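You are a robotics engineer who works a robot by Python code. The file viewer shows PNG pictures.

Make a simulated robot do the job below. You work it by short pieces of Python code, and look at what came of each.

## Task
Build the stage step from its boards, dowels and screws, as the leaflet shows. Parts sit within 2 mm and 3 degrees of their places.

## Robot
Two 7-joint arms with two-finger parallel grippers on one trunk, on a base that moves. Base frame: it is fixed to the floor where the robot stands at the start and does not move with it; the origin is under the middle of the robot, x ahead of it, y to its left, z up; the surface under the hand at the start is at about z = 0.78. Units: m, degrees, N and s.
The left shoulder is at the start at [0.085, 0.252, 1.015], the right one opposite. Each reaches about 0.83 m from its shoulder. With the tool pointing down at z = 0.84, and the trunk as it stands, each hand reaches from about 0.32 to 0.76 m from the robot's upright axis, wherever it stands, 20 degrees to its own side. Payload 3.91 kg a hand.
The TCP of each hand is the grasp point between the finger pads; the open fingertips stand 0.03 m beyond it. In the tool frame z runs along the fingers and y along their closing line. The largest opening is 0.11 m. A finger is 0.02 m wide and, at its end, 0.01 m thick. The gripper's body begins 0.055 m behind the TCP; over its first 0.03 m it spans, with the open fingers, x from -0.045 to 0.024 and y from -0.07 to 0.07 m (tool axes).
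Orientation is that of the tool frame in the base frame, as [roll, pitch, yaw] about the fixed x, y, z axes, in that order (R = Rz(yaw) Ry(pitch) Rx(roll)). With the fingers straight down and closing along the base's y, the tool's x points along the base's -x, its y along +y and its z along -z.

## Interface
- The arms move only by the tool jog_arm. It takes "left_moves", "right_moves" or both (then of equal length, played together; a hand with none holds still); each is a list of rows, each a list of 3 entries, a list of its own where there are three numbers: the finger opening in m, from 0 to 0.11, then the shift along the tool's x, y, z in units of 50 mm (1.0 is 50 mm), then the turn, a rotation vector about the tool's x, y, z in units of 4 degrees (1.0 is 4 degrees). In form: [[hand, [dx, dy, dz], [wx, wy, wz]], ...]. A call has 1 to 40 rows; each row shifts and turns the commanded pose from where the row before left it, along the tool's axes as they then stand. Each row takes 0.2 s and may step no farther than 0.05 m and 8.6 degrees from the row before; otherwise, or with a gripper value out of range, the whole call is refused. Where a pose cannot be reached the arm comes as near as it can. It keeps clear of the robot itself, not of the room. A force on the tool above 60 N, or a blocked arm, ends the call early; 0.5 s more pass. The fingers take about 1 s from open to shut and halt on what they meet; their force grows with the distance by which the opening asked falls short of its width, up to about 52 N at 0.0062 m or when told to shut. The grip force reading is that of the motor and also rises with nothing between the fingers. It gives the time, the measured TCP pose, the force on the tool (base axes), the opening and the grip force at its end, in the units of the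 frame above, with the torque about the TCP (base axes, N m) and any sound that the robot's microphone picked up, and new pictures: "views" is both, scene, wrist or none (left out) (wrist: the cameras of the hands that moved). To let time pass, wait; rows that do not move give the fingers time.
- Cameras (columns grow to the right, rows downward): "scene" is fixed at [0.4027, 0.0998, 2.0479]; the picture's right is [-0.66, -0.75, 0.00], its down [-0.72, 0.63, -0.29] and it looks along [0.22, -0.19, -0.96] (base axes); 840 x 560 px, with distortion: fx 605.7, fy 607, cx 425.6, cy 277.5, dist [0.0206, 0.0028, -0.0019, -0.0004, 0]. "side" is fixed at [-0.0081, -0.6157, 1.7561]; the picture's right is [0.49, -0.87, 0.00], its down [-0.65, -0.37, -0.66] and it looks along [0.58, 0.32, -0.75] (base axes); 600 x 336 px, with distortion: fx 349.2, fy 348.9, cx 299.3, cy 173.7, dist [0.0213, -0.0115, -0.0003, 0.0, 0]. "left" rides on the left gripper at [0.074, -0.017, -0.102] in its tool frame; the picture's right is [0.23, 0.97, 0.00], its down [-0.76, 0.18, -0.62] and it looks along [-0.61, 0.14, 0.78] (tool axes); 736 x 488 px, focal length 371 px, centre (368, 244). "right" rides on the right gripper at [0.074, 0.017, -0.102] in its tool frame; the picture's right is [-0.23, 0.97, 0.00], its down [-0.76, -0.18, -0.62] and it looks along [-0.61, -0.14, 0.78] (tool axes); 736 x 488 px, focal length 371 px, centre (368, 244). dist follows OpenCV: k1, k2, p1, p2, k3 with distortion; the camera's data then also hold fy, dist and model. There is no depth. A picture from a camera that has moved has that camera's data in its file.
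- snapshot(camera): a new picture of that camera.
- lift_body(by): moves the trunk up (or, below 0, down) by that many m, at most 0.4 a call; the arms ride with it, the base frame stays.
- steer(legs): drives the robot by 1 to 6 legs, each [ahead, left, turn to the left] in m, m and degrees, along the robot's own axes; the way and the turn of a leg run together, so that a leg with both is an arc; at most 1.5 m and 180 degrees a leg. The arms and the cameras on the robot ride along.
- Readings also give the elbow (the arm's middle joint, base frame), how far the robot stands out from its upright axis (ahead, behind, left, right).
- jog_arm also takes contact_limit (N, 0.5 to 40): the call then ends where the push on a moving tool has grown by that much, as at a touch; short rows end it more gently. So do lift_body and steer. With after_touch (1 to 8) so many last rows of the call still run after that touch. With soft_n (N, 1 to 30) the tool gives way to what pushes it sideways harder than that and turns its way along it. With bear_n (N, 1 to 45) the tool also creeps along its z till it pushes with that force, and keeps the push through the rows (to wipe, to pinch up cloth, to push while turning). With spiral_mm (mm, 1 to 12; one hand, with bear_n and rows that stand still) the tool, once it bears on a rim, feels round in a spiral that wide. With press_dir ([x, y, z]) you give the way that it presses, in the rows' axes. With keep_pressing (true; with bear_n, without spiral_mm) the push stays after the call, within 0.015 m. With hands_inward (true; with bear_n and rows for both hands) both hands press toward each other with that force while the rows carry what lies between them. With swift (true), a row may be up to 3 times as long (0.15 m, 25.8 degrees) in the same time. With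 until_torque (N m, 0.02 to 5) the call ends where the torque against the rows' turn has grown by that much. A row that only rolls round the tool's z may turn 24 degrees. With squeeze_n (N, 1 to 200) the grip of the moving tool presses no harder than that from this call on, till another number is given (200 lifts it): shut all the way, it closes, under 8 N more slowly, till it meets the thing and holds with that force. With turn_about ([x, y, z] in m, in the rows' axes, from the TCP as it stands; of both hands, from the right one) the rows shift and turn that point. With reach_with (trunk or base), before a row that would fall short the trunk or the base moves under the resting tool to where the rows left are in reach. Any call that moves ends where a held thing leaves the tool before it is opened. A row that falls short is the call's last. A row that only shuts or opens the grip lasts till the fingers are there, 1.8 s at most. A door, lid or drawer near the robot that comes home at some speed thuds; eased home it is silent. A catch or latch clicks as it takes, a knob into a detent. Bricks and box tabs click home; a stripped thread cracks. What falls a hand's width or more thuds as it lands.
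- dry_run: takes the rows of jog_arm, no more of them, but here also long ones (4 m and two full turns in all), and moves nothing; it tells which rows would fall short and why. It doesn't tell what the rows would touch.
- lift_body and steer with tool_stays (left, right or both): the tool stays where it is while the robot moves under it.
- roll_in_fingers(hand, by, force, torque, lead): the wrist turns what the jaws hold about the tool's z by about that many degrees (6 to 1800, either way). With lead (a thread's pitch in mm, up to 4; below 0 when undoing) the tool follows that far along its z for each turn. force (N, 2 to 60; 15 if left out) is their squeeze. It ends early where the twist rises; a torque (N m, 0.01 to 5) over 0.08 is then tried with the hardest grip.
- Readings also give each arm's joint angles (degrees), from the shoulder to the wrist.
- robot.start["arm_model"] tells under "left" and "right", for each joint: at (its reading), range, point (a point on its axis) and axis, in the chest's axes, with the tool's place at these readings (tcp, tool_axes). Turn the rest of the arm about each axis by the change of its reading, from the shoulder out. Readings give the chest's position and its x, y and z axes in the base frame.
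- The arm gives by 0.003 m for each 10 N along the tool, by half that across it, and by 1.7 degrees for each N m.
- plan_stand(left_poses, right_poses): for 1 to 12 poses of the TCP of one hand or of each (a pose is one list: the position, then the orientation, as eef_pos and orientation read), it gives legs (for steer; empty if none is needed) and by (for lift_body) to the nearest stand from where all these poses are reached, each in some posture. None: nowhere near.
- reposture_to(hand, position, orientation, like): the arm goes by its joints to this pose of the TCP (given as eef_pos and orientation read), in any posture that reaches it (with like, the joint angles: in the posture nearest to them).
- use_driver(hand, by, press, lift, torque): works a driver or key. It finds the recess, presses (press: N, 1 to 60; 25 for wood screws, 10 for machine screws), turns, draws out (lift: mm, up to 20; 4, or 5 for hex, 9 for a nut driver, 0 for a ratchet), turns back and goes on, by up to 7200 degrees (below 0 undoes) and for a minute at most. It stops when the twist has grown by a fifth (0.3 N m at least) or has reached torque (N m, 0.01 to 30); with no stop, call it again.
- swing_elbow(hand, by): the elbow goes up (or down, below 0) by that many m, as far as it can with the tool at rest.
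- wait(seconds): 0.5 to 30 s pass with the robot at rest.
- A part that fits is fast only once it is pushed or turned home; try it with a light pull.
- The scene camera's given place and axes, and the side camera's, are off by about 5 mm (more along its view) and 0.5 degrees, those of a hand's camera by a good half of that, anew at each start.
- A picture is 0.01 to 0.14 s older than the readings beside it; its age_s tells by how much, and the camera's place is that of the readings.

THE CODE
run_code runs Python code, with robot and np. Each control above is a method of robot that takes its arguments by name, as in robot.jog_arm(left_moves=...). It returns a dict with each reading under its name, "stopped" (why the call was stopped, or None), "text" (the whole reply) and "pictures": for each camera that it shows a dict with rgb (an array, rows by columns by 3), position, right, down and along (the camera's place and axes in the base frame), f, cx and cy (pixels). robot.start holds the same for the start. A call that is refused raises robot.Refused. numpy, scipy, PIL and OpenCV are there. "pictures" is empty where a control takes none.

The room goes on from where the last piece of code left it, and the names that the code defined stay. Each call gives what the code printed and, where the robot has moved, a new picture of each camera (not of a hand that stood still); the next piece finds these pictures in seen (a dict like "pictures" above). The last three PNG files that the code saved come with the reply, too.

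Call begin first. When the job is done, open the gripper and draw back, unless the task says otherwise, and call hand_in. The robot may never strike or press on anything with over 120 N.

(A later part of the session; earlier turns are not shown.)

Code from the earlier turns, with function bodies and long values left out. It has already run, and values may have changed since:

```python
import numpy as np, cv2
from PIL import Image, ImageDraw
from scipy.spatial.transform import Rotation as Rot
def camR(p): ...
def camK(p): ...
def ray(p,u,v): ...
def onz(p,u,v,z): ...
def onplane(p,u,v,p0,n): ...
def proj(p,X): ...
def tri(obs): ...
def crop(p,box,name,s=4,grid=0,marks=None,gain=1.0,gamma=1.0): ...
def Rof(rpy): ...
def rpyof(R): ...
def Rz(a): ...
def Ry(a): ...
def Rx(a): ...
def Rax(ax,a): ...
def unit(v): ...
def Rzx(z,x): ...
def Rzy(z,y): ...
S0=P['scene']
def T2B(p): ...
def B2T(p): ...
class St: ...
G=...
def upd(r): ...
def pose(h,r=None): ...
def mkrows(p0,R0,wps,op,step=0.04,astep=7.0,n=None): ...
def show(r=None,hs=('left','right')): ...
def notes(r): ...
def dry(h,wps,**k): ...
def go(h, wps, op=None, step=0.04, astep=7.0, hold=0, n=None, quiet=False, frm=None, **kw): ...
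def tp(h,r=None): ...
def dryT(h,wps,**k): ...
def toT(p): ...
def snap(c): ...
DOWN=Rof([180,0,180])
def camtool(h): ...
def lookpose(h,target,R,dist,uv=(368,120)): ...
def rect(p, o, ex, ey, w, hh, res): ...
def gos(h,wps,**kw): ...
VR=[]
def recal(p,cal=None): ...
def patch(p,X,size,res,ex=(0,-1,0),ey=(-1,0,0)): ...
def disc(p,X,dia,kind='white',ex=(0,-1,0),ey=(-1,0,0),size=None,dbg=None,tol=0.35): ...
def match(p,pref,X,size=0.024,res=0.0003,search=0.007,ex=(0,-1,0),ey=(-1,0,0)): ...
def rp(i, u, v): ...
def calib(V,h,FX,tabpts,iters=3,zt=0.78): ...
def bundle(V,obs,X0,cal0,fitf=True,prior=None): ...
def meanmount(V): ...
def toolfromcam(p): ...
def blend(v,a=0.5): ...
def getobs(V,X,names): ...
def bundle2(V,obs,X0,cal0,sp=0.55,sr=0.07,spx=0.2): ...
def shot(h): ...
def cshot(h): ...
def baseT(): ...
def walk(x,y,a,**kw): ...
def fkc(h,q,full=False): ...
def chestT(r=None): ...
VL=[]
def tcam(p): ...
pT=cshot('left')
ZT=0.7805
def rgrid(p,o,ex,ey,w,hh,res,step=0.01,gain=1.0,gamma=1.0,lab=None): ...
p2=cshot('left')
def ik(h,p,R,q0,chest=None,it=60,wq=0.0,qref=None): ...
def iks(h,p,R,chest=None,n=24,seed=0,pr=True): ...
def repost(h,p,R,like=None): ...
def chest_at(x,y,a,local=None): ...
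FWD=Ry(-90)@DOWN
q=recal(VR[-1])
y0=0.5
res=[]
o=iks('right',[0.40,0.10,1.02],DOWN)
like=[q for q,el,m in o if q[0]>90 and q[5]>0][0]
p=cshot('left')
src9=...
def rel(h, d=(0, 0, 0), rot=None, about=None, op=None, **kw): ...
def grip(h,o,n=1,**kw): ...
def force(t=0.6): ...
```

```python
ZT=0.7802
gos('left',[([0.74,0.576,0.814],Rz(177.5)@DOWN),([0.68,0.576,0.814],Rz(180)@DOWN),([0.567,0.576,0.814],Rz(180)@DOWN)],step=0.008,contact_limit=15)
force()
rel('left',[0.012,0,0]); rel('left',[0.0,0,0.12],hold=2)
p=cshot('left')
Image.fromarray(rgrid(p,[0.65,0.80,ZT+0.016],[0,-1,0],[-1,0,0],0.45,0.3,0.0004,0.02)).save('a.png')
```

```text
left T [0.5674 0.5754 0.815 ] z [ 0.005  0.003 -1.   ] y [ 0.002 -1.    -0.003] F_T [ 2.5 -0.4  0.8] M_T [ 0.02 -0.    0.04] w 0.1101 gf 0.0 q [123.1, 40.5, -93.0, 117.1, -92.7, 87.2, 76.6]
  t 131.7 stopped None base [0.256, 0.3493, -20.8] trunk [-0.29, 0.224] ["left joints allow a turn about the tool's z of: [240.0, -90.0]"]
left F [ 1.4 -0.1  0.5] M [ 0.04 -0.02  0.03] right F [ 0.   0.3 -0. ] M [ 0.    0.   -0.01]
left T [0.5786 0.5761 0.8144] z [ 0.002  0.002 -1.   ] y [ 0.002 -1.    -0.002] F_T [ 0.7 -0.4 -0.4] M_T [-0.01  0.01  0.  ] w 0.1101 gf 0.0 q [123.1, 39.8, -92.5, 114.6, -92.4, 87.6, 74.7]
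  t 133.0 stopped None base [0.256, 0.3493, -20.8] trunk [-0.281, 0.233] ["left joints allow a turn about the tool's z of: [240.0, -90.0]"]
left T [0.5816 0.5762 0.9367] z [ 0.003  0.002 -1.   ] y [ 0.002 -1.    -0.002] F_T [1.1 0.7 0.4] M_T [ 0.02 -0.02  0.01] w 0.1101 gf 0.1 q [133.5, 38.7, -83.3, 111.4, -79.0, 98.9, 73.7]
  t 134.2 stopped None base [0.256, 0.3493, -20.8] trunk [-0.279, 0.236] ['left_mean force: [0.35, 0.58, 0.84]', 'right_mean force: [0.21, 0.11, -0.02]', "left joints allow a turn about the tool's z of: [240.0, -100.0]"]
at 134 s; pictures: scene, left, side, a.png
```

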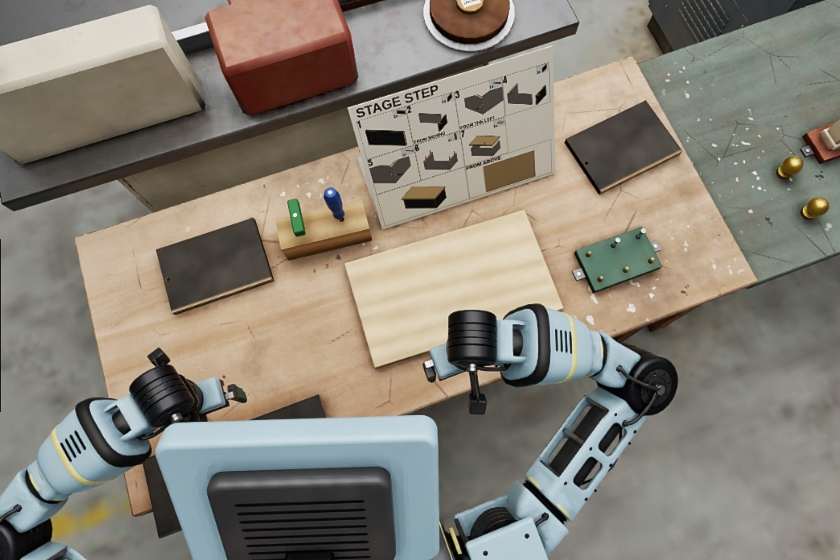

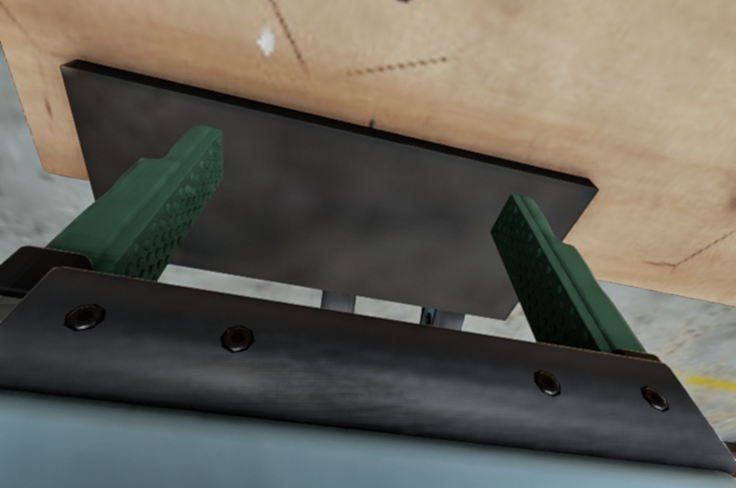

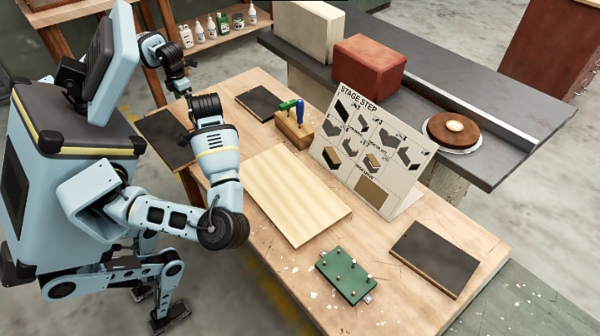

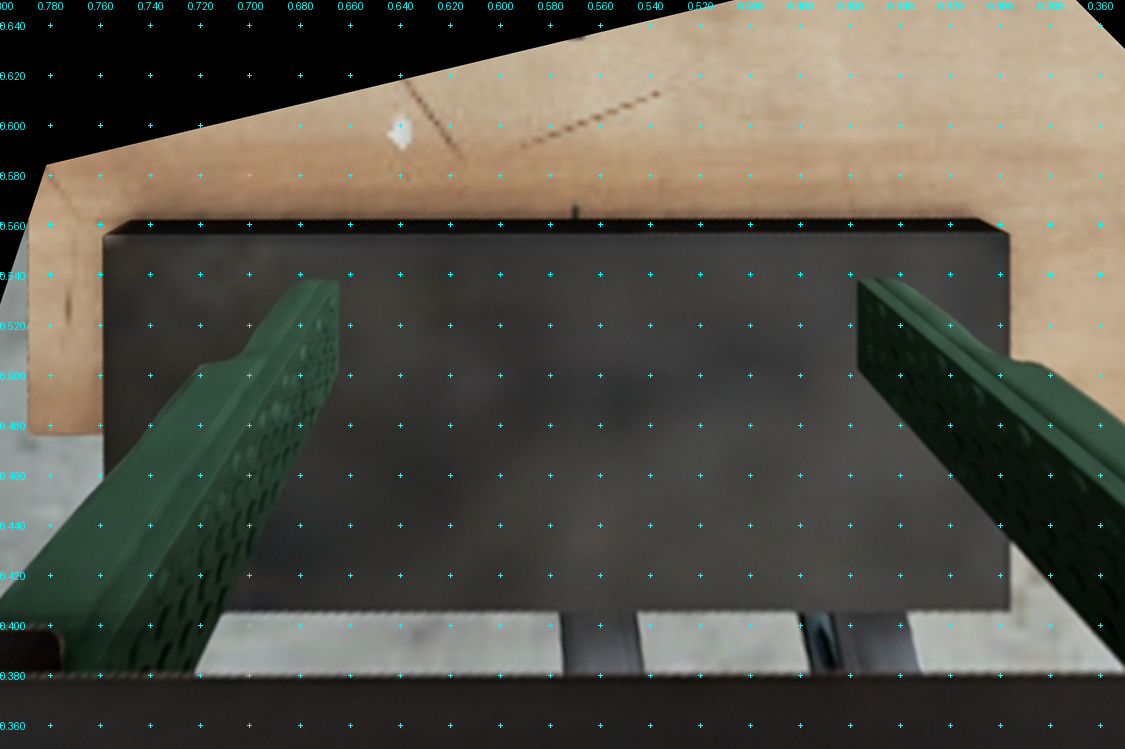

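```python
Rd=Ry(-25)@Rz(180)@DOWN
# lowest fingertip corner: z*0.03 - x*0.01 (tool)
tip=Rd@np.array([-0.01,0,0.03]); print(tip)
c=np.array([0.89,0.527,ZT+0.016])
print(dryT('left',[(c-tip+[0,0,0.05],Rd),(c-tip,Rd),(c-tip+[-0.22,0.125,0],Rd)],step=0.05))
gos('left',[(c-tip+[0,0,0.05],Rd),(c-tip+[0,0,0.008],Rd)],step=0.03)
rel('left',[0,0,-0.02],step=0.002,contact_limit=4)
```

```text
[ 0.0036 -0.     -0.0314]
every row is in reach
left T [0.8839 0.5256 0.8331] z [ 0.415 -0.003 -0.91 ] y [-0.004 -1.     0.002] F_T [-0.1  0.5 -0.2] M_T [-0.02  0.    0.04] w 0.1101 gf 0.1 q [121.8, 3.3, -88.1, 35.2, -106.2, 68.3, 34.1]
  t 137.3 stopped None base [0.256, 0.3493, -20.8] trunk [-0.279, 0.236] ["left joints allow a turn about the tool's z of: [200.0, -140.0]"]
left T [0.8846 0.5254 0.8304] z [ 0.415 -0.003 -0.91 ] y [-0.004 -1.     0.002] F_T [-0.6 -0.9  1.4] M_T [0.05 0.06 0.02] w 0.1101 gf 0.0 q [121.6, 3.1, -88.2, 34.8, -106.3, 68.0, 33.9]
  t 138.7 stopped stopped in row 5 (left hand): the force on the tool changed by as much as was asked; the commanded pose now lies on the row's line, as far along as the tool got base [0.256, 0.3493, -20.8] trunk [-0.287, 0.228] ["left joints allow a turn about the tool's z of: [200.0, -140.0]", "stopped in row 5 (left hand): the force on the tool changed by as much as was asked; the commanded pose now lies on the row's line, as far along as the tool got"]
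at 139 s; pictures: scene, left, side
```

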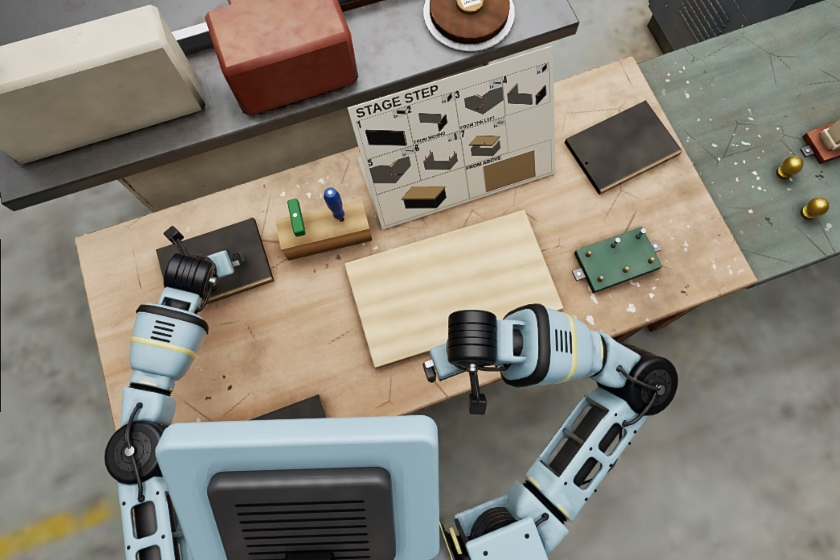

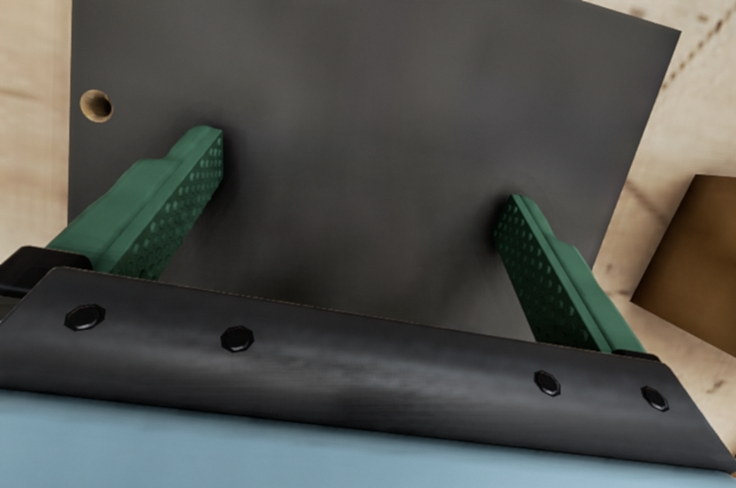

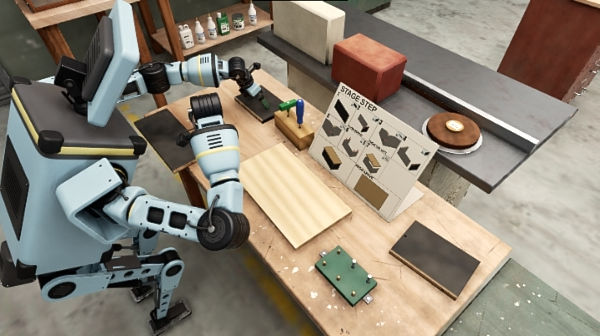

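```python
pHole=cshot('left')
def pdir(h,d): return [float(x) for x in tp(h)[1].T@unit(d)]
r=rel('left',[-0.10,0.06,0],step=0.008,bear_n=12,press_dir=pdir('left',[0,0,-1]))
crop(pHole,(60,70,135,140),'a.png',10,10)
d=disc(pHole,[0.9046,0.629,ZT+0.016],0.010,'wood'); print(d)
```

```text
left T [0.7851 0.5846 0.8302] z [ 0.427 -0.002 -0.904] y [-0.005 -1.    -0.   ] F_T [ 3.1 -1.  13.6] M_T [ 0.14 -0.16 -0.13] w 0.11 gf 0.1 q [121.7, 30.1, -90.4, 83.4, -112.8, 73.2, 56.2]
  t 142.1 stopped None base [0.256, 0.3493, -20.8] trunk [-0.287, 0.228] ["left joints allow a turn about the tool's z of: [230.0, -120.0]"]
(array([ 90.4357, 107.525 ]), np.float64(0.008239486180902233), array([0.903 , 0.6307, 0.7962]))
at 142 s; pictures: scene, left, side, a.png
```

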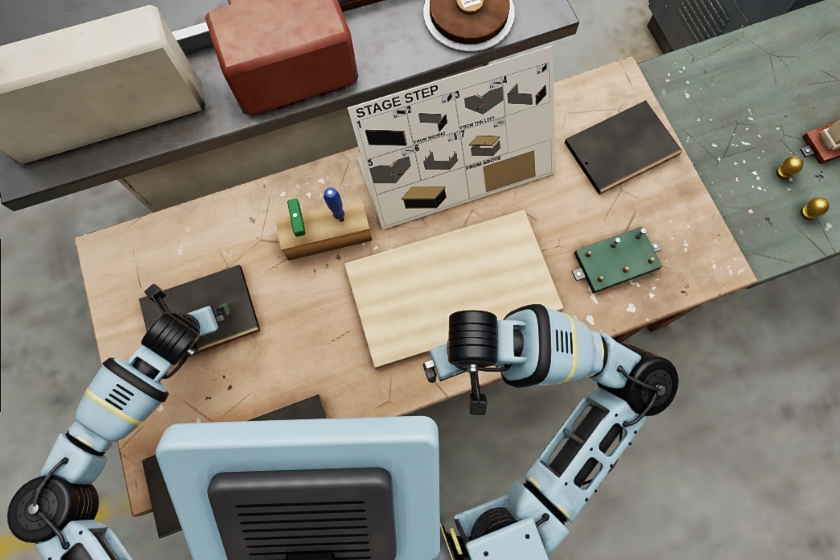

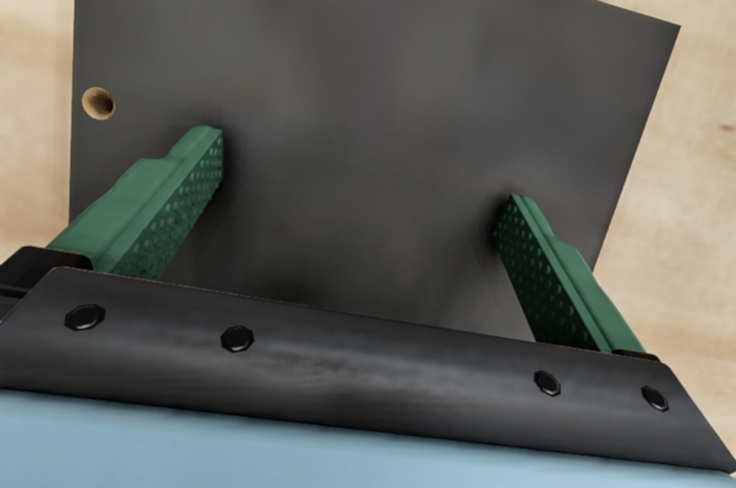

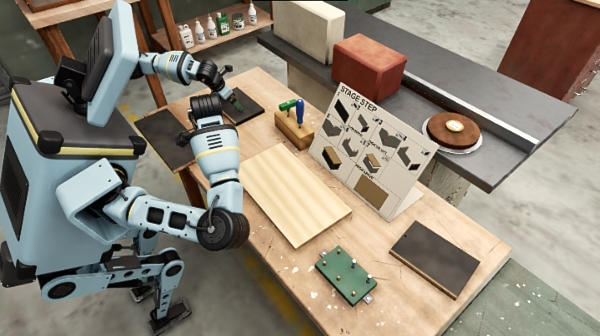

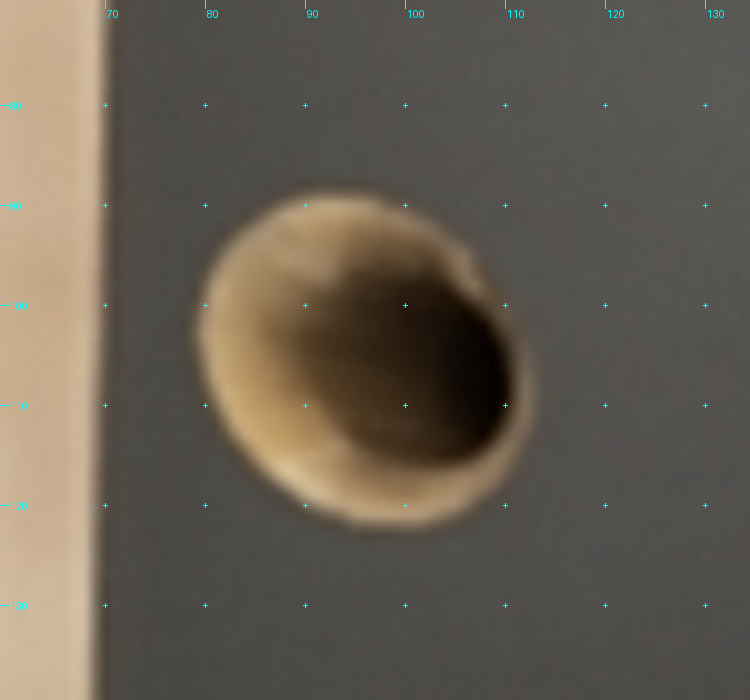

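```python
r=rel('left',[-0.10,0.063,0],step=0.008,bear_n=12,press_dir=pdir('left',[0,0,-1]))
rel('left',[0,0,0.06])
gos('left',[([0.60,0.62,1.0],Rz(90)@DOWN)])
walk(-0.17,0.36,0)
def track(h,q,wps,chest=None,nn=8):
    c,C=chest or chestT(); P,R=fkc(h,q); P=c+C@P; R=C@R; out=[]
    for p1,R1 in wps:
        rv=Rot.from_matrix(R.T@R1).as_rotvec(); worst=1e9; em=0
        for i in range(1,nn+1):
            q,e,el,m=ik(h,P+(np.array(p1)-P)*i/nn,R@Rot.from_rotvec(rv*i/nn).as_matrix(),q,(c,C),it=14); worst=min(worst,m); em=max(em,e)
        P,R=np.array(p1,float),R1; out.append((q.round(),round(worst),round(em,4),el.round(2)))
    return out
for s in(90,-90):
    Rg=FWD@Rz(s); print('roll',s)
    for q,el,m in iks('left',[0.426,0.5775,ZT+0.008],Rg,pr=False):
        t=track('left',q,[([0.42,0.5775,0.95],Rg),([0.42,0.5775,1.03],Ry(90)@Rg)])
        print(q.round(),round(m),'->',t[-1])
```

```text
left T [0.6843 0.6488 0.8296] z [ 0.427 -0.003 -0.904] y [-0.007 -1.    -0.   ] F_T [ 2.5 -1.4 11.4] M_T [-0.02 -0.18  0.07] w 0.1096 gf 0.0 q [120.5, 49.4, -89.7, 111.2, -115.8, 76.8, 64.2]
  t 145.4 stopped None base [0.256, 0.3493, -20.8] trunk [-0.287, 0.228] ["left joints allow a turn about the tool's z of: [240.0, -110.0]"]
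left T [0.6859 0.6484 0.8808] z [ 0.413 -0.004 -0.911] y [-0.006 -1.     0.002] F_T [-0.5 -0.5  0.5] M_T [ 0.01 -0.02 -0.01] w 0.1101 gf 0.1 q [124.9, 49.0, -85.8, 110.7, -109.4, 82.4, 62.0]
  t 146.6 stopped None base [0.256, 0.3493, -20.8] trunk [-0.287, 0.228] ["left joints allow a turn about the tool's z of: [240.0, -110.0]"]
left T [0.5983 0.6206 1.0014] z [ 0.009 -0.002 -1.   ] y [-1.    -0.004 -0.009] F_T [ 0.2 -1.2 -0.4] M_T [ 0.    0.   -0.01] w 0.1101 gf 0.1 q [143.5, 42.6, -83.6, 104.5, -71.7, 104.4, -25.0]
  t 149.9 stopped None base [0.2559, 0.3493, -20.8] trunk [-0.279, 0.236] ["left joints allow a turn about the tool's z of: [150.0, -200.0]"]
base [-0.1776  0.3583  0.1   ] None []
roll 90
[ 45.  26. -28. 114. -39. -40. -28.] 30 -> (array([ 148.,   31.,  -92.,   72.,  106., -105.,  -47.]), 8, np.float64(0.0), array([0.19, 0.76, 1.13]))
[ 65.  44. -59. 114. -41. -57.  -2.] 30 -> (array([ 148.,   31.,  -93.,   72.,  107., -105.,  -47.]), 10, np.float64(0.0), array([0.18, 0.76, 1.13]))
[ 111.   46. -116.  114.  -32.  -78.   28.] 30 -> (array([ 150.,   31.,  -97.,   72.,  109., -103.,  -48.]), 12, np.float64(0.0), array([0.18, 0.76, 1.14]))
[ 37.   2.  -8. 114. -17. -26. -72.] 25 -> (array([ 146.,   31.,  -90.,   72.,  105., -106.,  -47.]), 0, np.float64(0.0249), array([0.19, 0.76, 1.13]))
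[ 110.   46. -115.  114.  148.   78. -152.] 16 -> (array([ 170.,   15., -147.,   76.,  153.,  -79.,  -67.]), 0, np.float64(0.5794), array([0.16, 0.68, 1.23]))
[-56. 141.  47. 114. -27. -85.  39.] 6 -> (array([ -27.,  147.,   79.,   73.,  112., -101.,  -48.]), 0, np.float64(0.0233), array([0.17, 0.77, 1.15]))
[  37.  -22.   10.  114. -159.   28.   48.] 1 -> (array([148.,  31., -92.,  72., -74., 105., 133.]), 0, np.float64(0.1251), array([0.18, 0.76, 1.13]))
roll -90
[ 37.   7. -11. 114. -23. -28. 118.] 30 -> (array([ 147.,   31.,  -90.,   73.,  105., -106.,  133.]), 0, np.float64(0.0168), array([0.19, 0.76, 1.13]))
[ 61.  42. -53. 114. 138.  54.  -5.] 26 -> (array([ 131.,  -23.,   62.,   79.,   90.,  115., -132.]), 0, np.float64(0.1738), array([0.22, 0.51, 1.06]))
[ 114.   44. -121.  114.  -31.  -80. -149.] 23 -> (array([ 140.,   30.,  -78.,   73.,   97., -112., -172.]), 0, np.float64(0.279), array([0.2 , 0.76, 1.1 ]))
[  37.  -22.   10.  114. -159.   27. -132.] 1 -> (array([148.,  31., -92.,  73., -74., 105., -47.]), 0, np.float64(0.1251), array([0.18, 0.76, 1.13]))
at 152 s; pictures: scene, right, left, side
```

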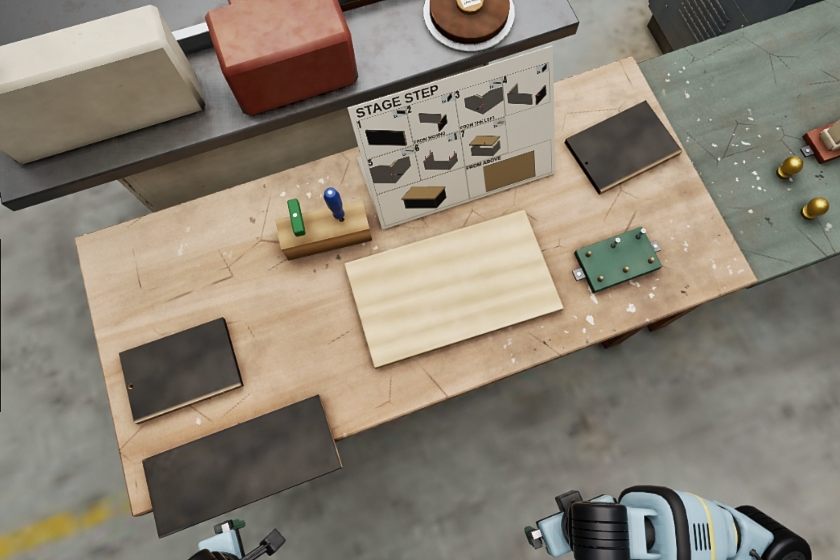

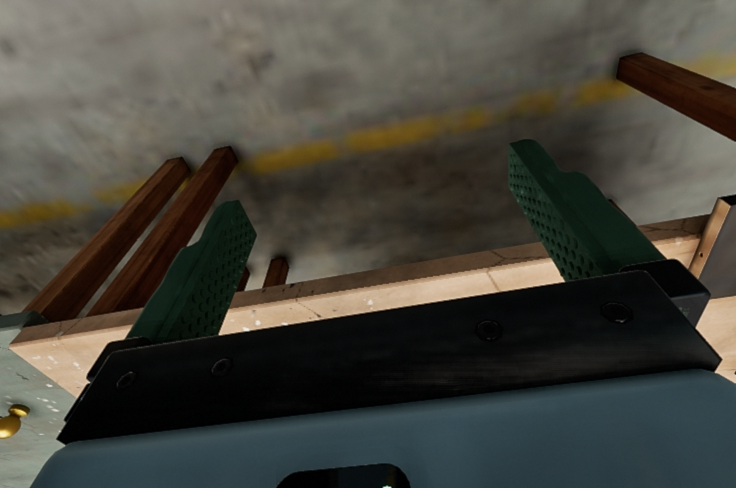

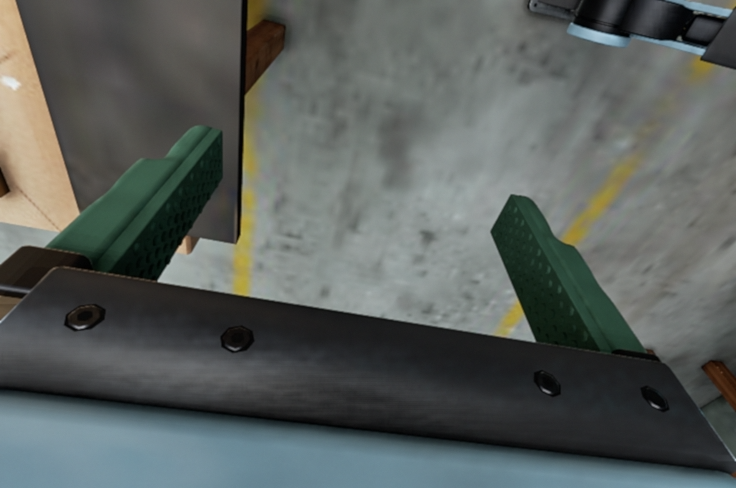

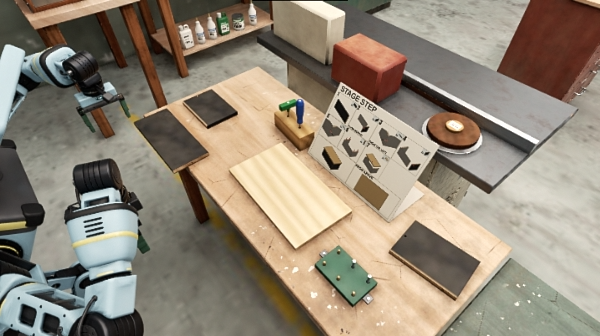

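```python
Rg=FWD@Rz(90)
repost('left',[0.33,0.5775,1.0],Ry(90)@Rg,[148,35,-92,95,106,-105,-40])
W=[([0.35,0.5775,0.92],Ry(30)@Rg),([0.35,0.5775,ZT+0.008],Rg)]
gos('left',W,op=0.06,hold=2)
print(dryT('left',[([0.426,0.5775,ZT+0.008],Rg),([0.42,0.5775,0.92],Rg),([0.40,0.5775,1.0],Ry(90)@Rg),([0.40,0.5775,1.0],DOWN)],step=0.05,astep=8))
```

```text
left T [0.3311 0.5778 1.0014] z [-0.002 -0.002 -1.   ] y [ 1.    -0.002 -0.002] F_T [ 0.4  0.6 -0.1] M_T [ 0.01 -0.02 -0.01] w 0.1101 gf 0.0 q [151.5, 43.0, -97.1, 100.2, 111.5, -97.7, -32.8]
  t 159.8 stopped None base [-0.0376, 0.3983, -20.9] trunk [-0.277, 0.238] []
left T [0.3482 0.5784 0.7873] z [ 1.    -0.     0.002] y [-0.002 -0.005  1.   ] F_T [-0.7  1.1  0. ] M_T [-0.01 -0.03  0.01] w 0.0602 gf 0.0 q [111.8, 48.3, -123.7, 127.2, -36.7, -90.8, 26.6]
  t 163.8 stopped None base [-0.0376, 0.3983, -20.9] trunk [-0.275, 0.239] ['left_mean force: [0.13, -0.26, -0.26]', 'right_mean force: [0.16, 0.03, 0.2]', "left joints allow a turn about the tool's z of: [210.0, -270.0]"]
every row is in reach
at 164 s; pictures: scene, left, side
```

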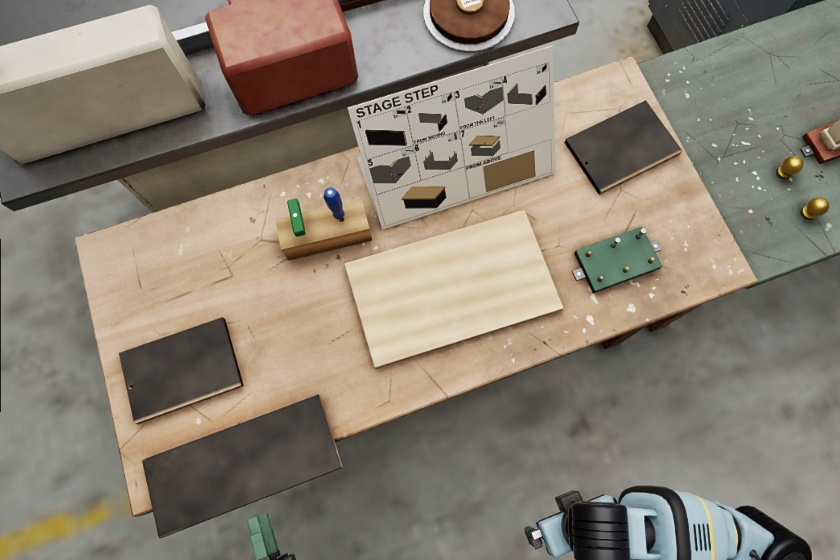

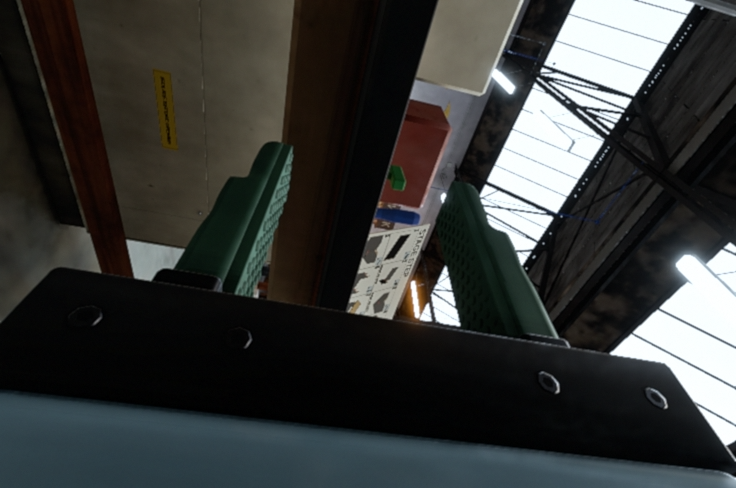

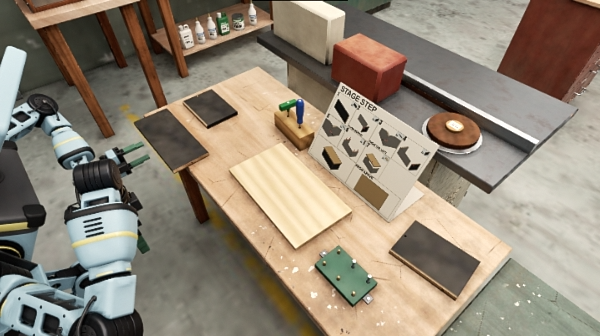

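```python
go('left',[([0.4265,0.5775,ZT+0.0085],Rg)],step=0.008,contact_limit=5,hold=1)
grip('left',0.022,n=2)
grip('left',0.0,n=3)
force()
rel('left',[0,0,0.03],step=0.005,hold=2)
force()
```

```text
left T [0.4275 0.5774 0.7883] z [1.    0.002 0.   ] y [-0.     0.003  1.   ] F_T [ 0.1 -0.2 -0.2] M_T [ 0.02 -0.02 -0.01] w 0.0602 gf 0.0 q [112.9, 44.4, -118.6, 113.2, -31.3, -79.3, 30.1]
  t 167.3 stopped None base [-0.0376, 0.3983, -20.9] trunk [-0.275, 0.239] ["left joints allow a turn about the tool's z of: [220.0, -280.0]"]
left T [0.4275 0.5779 0.7882] z [1.    0.002 0.   ] y [-0.     0.003  1.   ] F_T [-0.4  0.3 -0.6] M_T [0.01 0.01 0.  ] w 0.0222 gf 0.1 q [112.9, 44.4, -118.6, 113.2, -31.4, -79.2, 30.1]
  t 168.3 stopped None base [-0.0376, 0.3983, -20.9] trunk [-0.275, 0.239] ['left_mean force: [0.35, -0.04, -0.01]', 'right_mean force: [0.06, -0.07, 0.07]', "left joints allow a turn about the tool's z of: [220.0, -280.0]"]
left T [0.4283 0.5769 0.7893] z [1.    0.003 0.   ] y [-0.     0.005  1.   ] F_T [ 0.5 -0.5  2.9] M_T [0.05 0.07 0.06] w 0.0178 gf 52.2 q [113.0, 44.5, -118.5, 113.2, -31.3, -79.2, 30.0]
  t 169.3 stopped None base [-0.0376, 0.3983, -20.9] trunk [-0.275, 0.239] ['left_mean force: [0.06, 0.28, 2.04]', 'right_mean force: [0.04, 0.06, -0.07]', "left joints allow a turn about the tool's z of: [220.0, -280.0]"]
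left F [ 0.2 -0.   2.4] M [ 0.03  0.09 -0.01] right F [-0.  -0.2 -0.1] M [0.   0.   0.03]
left T [0.4276 0.5774 0.8182] z [ 1.     0.002 -0.003] y [0.003 0.    1.   ] F_T [ 0.2 -0.7 -7.5] M_T [0.03 0.32 0.01] w 0.0178 gf 52.1 q [116.7, 46.3, -117.8, 117.2, -27.8, -78.9, 27.2]
  t 171.9 stopped None base [-0.0376, 0.3983, -20.9] trunk [-0.275, 0.239] ['left_mean force: [-0.45, -0.23, -6.35]', 'right_mean force: [-0.03, 0.07, 0.25]', "left joints allow a turn about the tool's z of: [220.0, -270.0]"]
left F [ 0.1  0.2 -6.8] M [-0.01  0.34 -0.02] right F [ 0.2 -0.  -0.1] M [-0.01 -0.04  0.  ]
at 173 s; pictures: scene, left, side
```

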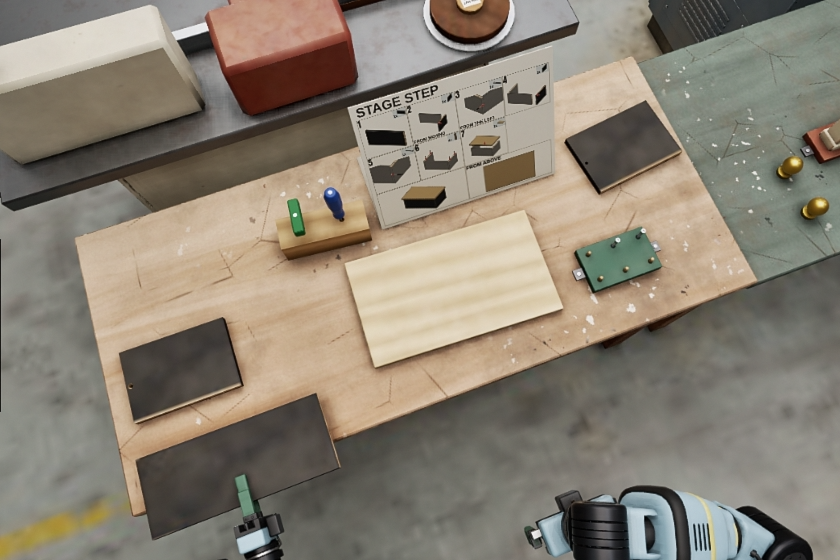

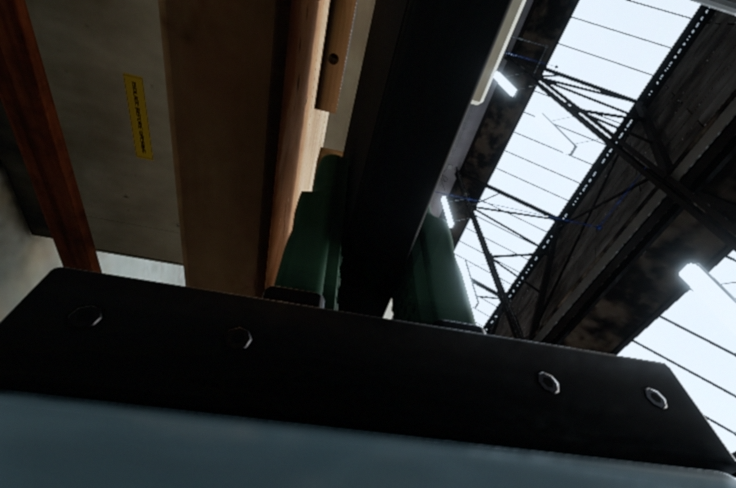

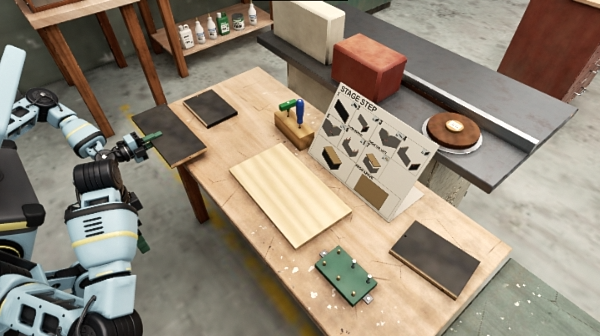

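```python
TH=0.018
gos('left',[([0.42,0.5775,0.92],Rg),([0.40,0.56,1.0],Ry(90)@Rg),([0.41,0.53,0.99],DOWN)],step=0.02,astep=4,hold=1)
walk(0.09,0.27,0)
gos('left',[([0.70,0.46,0.94],DOWN)],step=0.02,hold=2)
force()
```

```text
left T [0.4095 0.5296 0.989 ] z [ 0.005 -0.002 -1.   ] y [ 0.005  1.    -0.002] F_T [ 1.4  0.1 -6.7] M_T [-0.01  0.04  0.03] w 0.0178 gf 52.0 q [155.0, 27.0, -109.4, 79.0, 116.8, -90.5, 47.1]
  t 183.9 stopped None base [-0.0376, 0.3983, -20.9] trunk [-0.275, 0.239] ["left joints allow a turn about the tool's z of: [220.0, -130.0]"]
base [0.0937 0.2723 0.    ] None []
left T [0.6985 0.4603 0.9413] z [-0.002  0.002 -1.   ] y [0.002 1.    0.002] F_T [ 0.2  0.8 -5.9] M_T [-0.01 -0.01  0.02] w 0.0178 gf 51.0 q [149.6, 28.3, -110.5, 77.1, 112.8, -87.4, 44.2]
  t 188.0 stopped None base [0.1854, 0.2204, -21.0] trunk [-0.276, 0.239] ['left_mean force: [0.11, 0.16, -6.38]', 'right_mean force: [-0.03, 0.05, 0.21]', "left joints allow a turn about the tool's z of: [220.0, -140.0]"]
left F [-0.2  0.5 -6.2] M [0.03 0.01 0.04] right F [-0.2  0.  -0.3] M [-0.01 -0.01 -0.01]
at 189 s; pictures: scene, right, left, side
```

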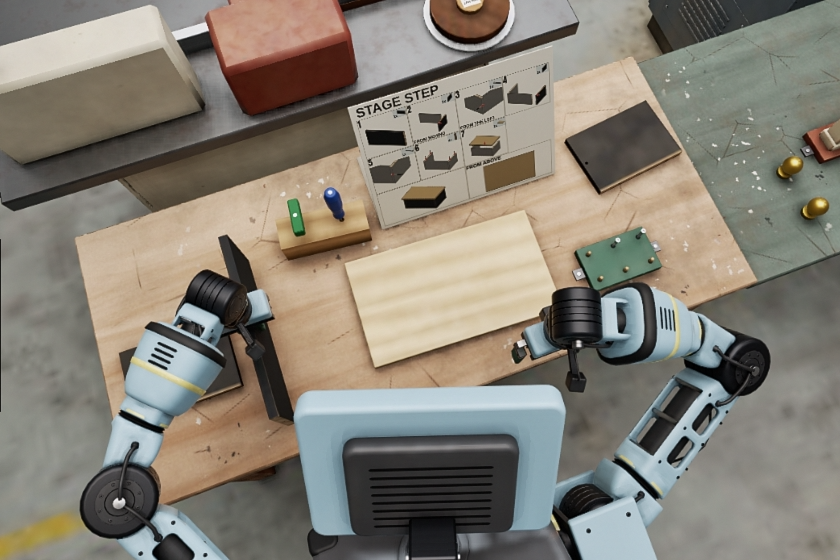

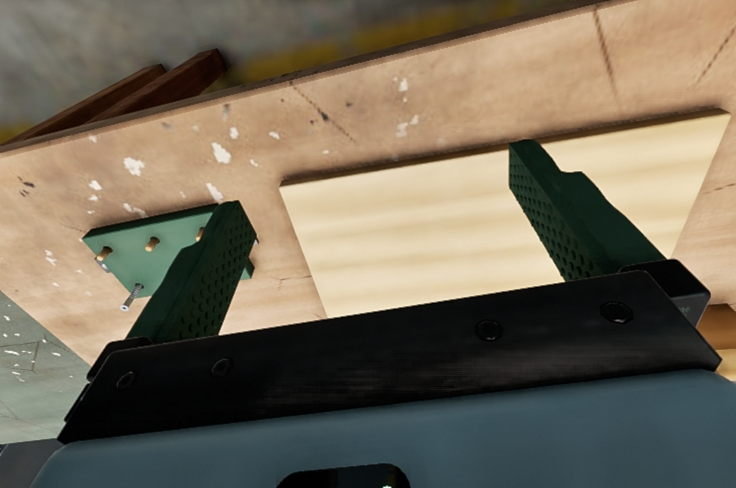

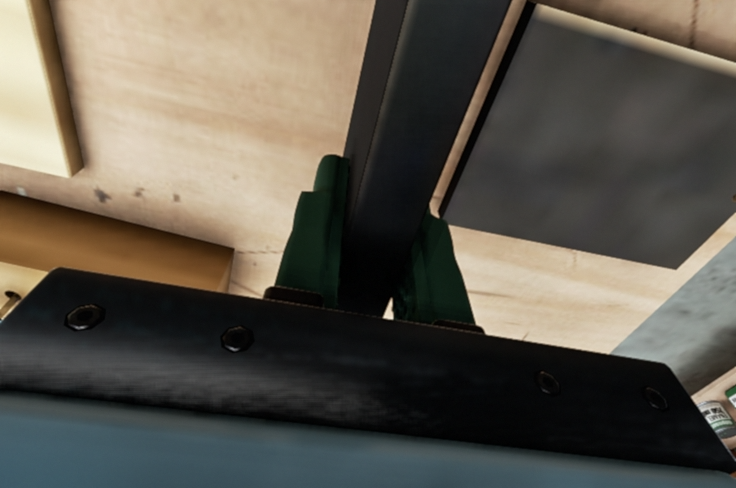

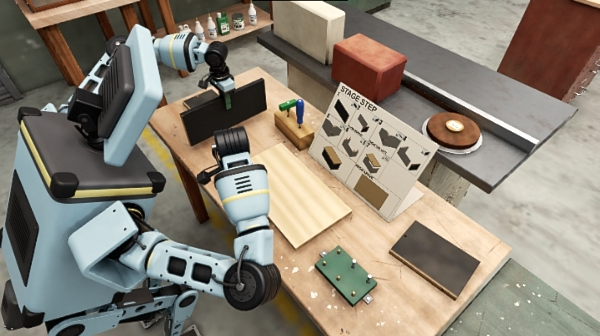

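```python
rel('left',[0,0,-0.022],step=0.01)
rel('left',[0,0,-0.02],step=0.0015,contact_limit=5)
f=force()
```

```text
left T [0.6998 0.4597 0.9191] z [-0.002  0.003 -1.   ] y [0.002 1.    0.003] F_T [-0.4  0.  -6.4] M_T [ 0.01  0.01 -0.01] w 0.0178 gf 52.0 q [147.9, 28.5, -111.7, 78.1, 111.8, -84.9, 44.6]
  t 189.6 stopped None base [0.1854, 0.2204, -21.0] trunk [-0.276, 0.239] ["left joints allow a turn about the tool's z of: [220.0, -140.0]"]
left T [0.7006 0.4595 0.9097] z [ 0.003  0.003 -1.   ] y [0.002 1.    0.003] F_T [-1.1  0.2 -5.7] M_T [ 0.    0.05 -0.03] w 0.0178 gf 52.4 q [147.1, 28.8, -111.7, 78.9, 111.0, -84.0, 45.1]
  t 192.1 stopped stopped in row 10 (left hand): the force on the tool changed by as much as was asked; the commanded pose now lies on the row's line, as far along as the tool got base [0.1854, 0.2204, -21.0] trunk [-0.276, 0.238] ["left joints allow a turn about the tool's z of: [220.0, -140.0]", "stopped in row 10 (left hand): the force on the tool changed by as much as was asked; the commanded pose now lies on the row's line, as far along as the tool got"]
left F [-0.  -0.1 -5. ] M [ 0.01 -0.14  0.03] right F [ 0.1  0.1 -0.2] M [0.   0.02 0.02]
at 193 s; pictures: scene, left, side
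```

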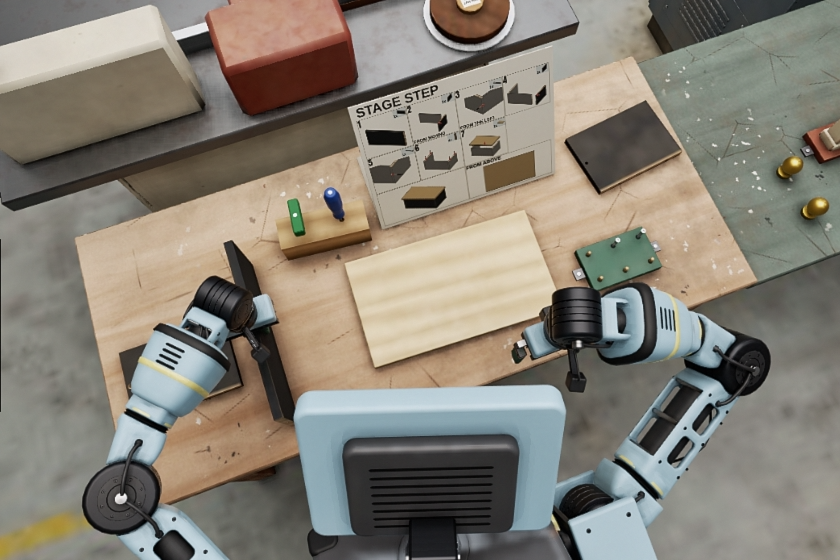

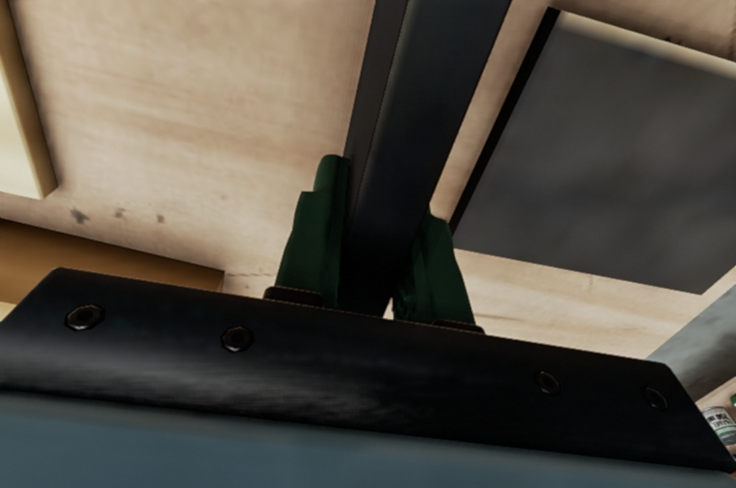

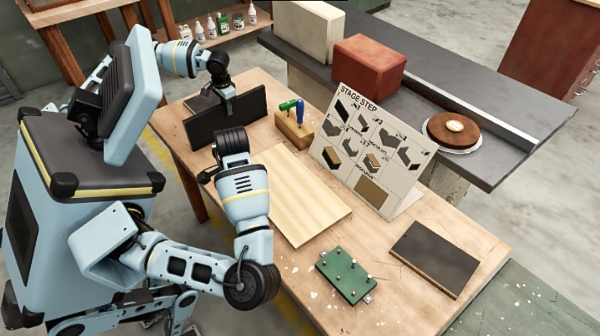

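```python
rel('left',[0,0,-0.0018],hold=2); force()
grip('left',0.022,n=3); force()
grip('left',0.05,n=2)
rel('left',[0,0,0.075],step=0.02,hold=2)
p=cshot('left')
gos('left',[([0.60,0.60,1.0],Rz(-30)@DOWN)],op=0.11,hold=2)
p3=cshot('left')
```

```text
left T [0.7006 0.4594 0.9099] z [ 0.004  0.003 -1.   ] y [0.003 1.    0.003] F_T [ 0.4  0.  -1.2] M_T [ 0.02 -0.2   0.01] w 0.0178 gf 51.4 q [147.1, 28.8, -111.6, 78.9, 110.9, -84.0, 45.2]
  t 193.4 stopped None base [0.1854, 0.2204, -21.0] trunk [-0.276, 0.238] ['left_mean force: [0.63, -0.16, -1.13]', 'right_mean force: [-0.19, 0.3, 0.1]', "left joints allow a turn about the tool's z of: [220.0, -140.0]"]
left F [ 0.4  0.2 -0.6] M [ 0.01 -0.13 -0.05] right F [-0.3  0.1 -0.1] M [-0.    0.03 -0.01]
left T [0.7007 0.4594 0.9099] z [ 0.004  0.003 -1.   ] y [0.003 1.    0.003] F_T [-0.7 -0.1 -0.1] M_T [-0.    0.01  0.  ] w 0.0221 gf 0.0 q [147.0, 28.8, -111.5, 78.9, 110.9, -84.0, 45.1]
  t 196.0 stopped None base [0.1854, 0.2204, -21.0] trunk [-0.276, 0.238] ['left_mean force: [-0.05, 0.06, -0.72]', 'right_mean force: [0.0, 0.2, -0.02]', "left joints allow a turn about the tool's z of: [220.0, -140.0]"]
left F [-0.3 -0.   0.1] M [0.02 0.01 0.03] right F [-0.2  0.2  0. ] M [-0.    0.01 -0.01]
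left T [0.7007 0.4604 0.9096] z [ 0.004  0.003 -1.   ] y [0.003 1.    0.003] F_T [ 0.8 -0.  -0.2] M_T [0. 0. 0.] w 0.0496 gf 0.1 q [146.9, 28.8, -111.5, 78.7, 110.8, -84.0, 45.0]
  t 197.4 stopped None base [0.1854, 0.2204, -21.0] trunk [-0.276, 0.238] ['left_mean force: [-0.21, -0.3, 0.04]', 'right_mean force: [-0.16, 0.16, -0.05]', "left joints allow a turn about the tool's z of: [220.0, -140.0]"]
left T [0.6983 0.4609 0.9827] z [ 0.004  0.003 -1.   ] y [0.003 1.    0.003] F_T [ 0.2 -0.7  0.9] M_T [ 0.01 -0.02  0.02] w 0.0496 gf 0.1 q [152.9, 27.2, -109.2, 73.9, 115.0, -91.8, 42.7]
  t 198.7 stopped None base [0.1854, 0.2204, -21.0] trunk [-0.276, 0.238] ['left_mean force: [0.31, -0.19, 0.3]', 'right_mean force: [0.28, -0.22, 0.08]', "left joints allow a turn about the tool's z of: [210.0, -140.0]"]
left T [0.5992 0.5996 0.9999] z [-0.006 -0.    -1.   ] y [ 0.501  0.865 -0.003] F_T [-0.2  0.5 -0.2] M_T [0.03 0.02 0.02] w 0.1099 gf 0.1 q [157.3, 55.9, -103.5, 98.1, 109.9, -101.1, 12.0]
  t 200.3 stopped None base [0.1854, 0.2203, -21.0] trunk [-0.276, 0.238] ['left_mean force: [-0.39, 0.32, -0.54]', 'right_mean force: [0.08, 0.39, -0.25]', "left joints allow a turn about the tool's z of: [180.0, -160.0]"]
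at 200 s; pictures: scene, left, side
```

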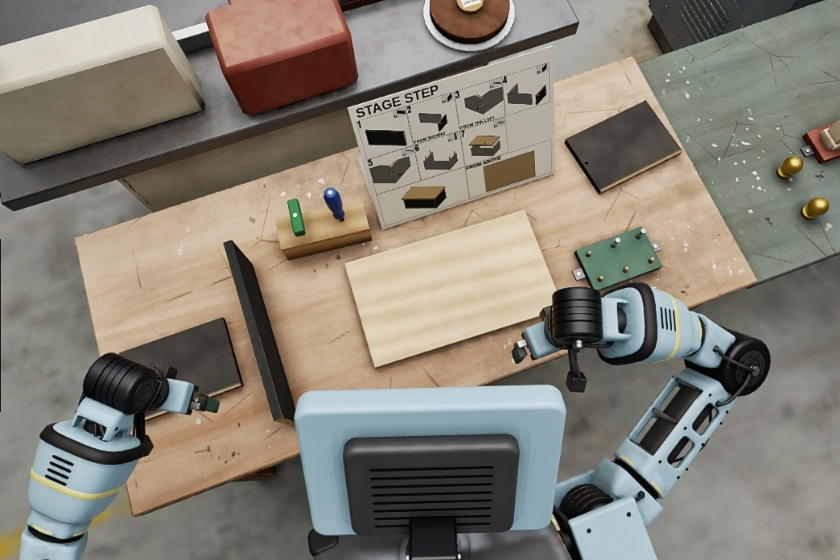

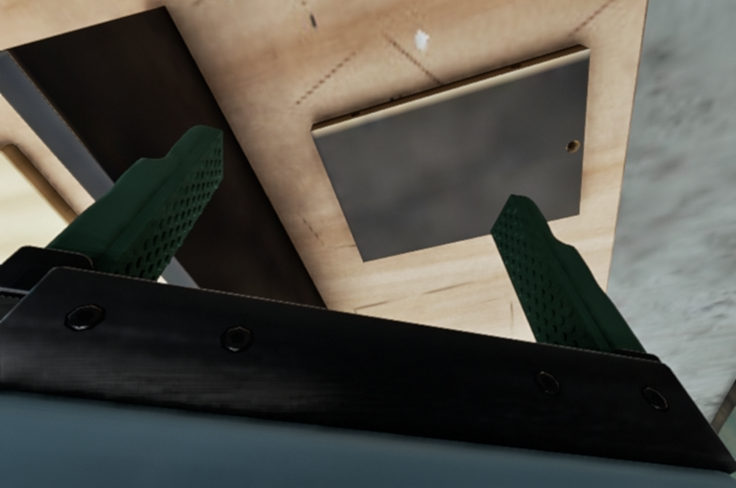

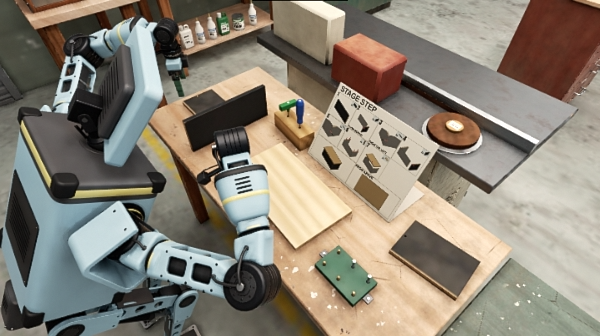

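```python
Cn=np.array([onz(p3,u,v,ZT+TH) for u,v in [(312,130),(590.5,48),(579,213.5),(363.5,261.5)]]); print(Cn, np.linalg.norm(Cn-np.roll(Cn,1,0),axis=1))
cy=Cn[:,1].mean(); xf=Cn[2:,0].max()
print(dryT('left',[([xf+0.025,cy,0.90],DOWN),([xf+0.025,cy,0.814],DOWN),([0.567,cy,0.814],DOWN)],step=0.03))
gos('left',[([xf+0.025,cy,0.90],DOWN),([xf+0.025,cy,0.84],DOWN)],step=0.03)
go('left',[([xf+0.025,cy,0.8145],DOWN)],step=0.005,contact_limit=4)
assert not G.last['stopped']
gos('left',[([0.566,cy,0.8145],DOWN)],step=0.008,contact_limit=15)
rel('left',[0.012,0,0]); gos('left',[([0.57,cy,0.90],DOWN),([0.42,0.60,0.97],Rz(-20)@DOWN)],hold=2)
p4=cshot('left')
Image.fromarray(rgrid(p4,[0.65,0.80,ZT+TH],[0,-1,0],[-1,0,0],0.45,0.3,0.0004,0.02)).save('a.png')
```

```text
[[0.629  0.5414 0.7982]
 [0.6296 0.7581 0.7982]
 [0.7796 0.7576 0.7982]
 [0.7798 0.5399 0.7982]] [0.1509 0.2167 0.15   0.2177]
left hand would fall short: row 8 (row 8: the arm is stretched; short by 0.004 m and 0.0 degrees; another posture of the arm reaches the last pose; with reach_with the robot looks for a place from which the rows are in reach)
NOT RUN: left hand would fall short: row 3 (row 3: the arm is stretched; short by 0.006 m and 1.0 degrees; another posture of the arm reaches the last pose; with reach_with the robot looks for a place from which the rows are in reach)
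Traceback (most recent call last):
  File "code33", line 5, in <module>
    gos('left',[([xf+0.025,cy,0.90],DOWN),([xf+0.025,cy,0.84],DOWN)],step=0.03)
    ~~~^^^^^^^^^^^^^^^^^^^^^^^^^^^^^^^^^^^^^^^^^^^^^^^^^^^^^^^^^^^^^^^^^^^^^^^^
  File "code6", line 5, in gos
    print('NOT RUN:',t); raise RuntimeError('reach')
                         ^^^^^^^^^^^^^^^^^^^^^^^^^^^
RuntimeError: reach
at 200 s; pictures: scene, side
```

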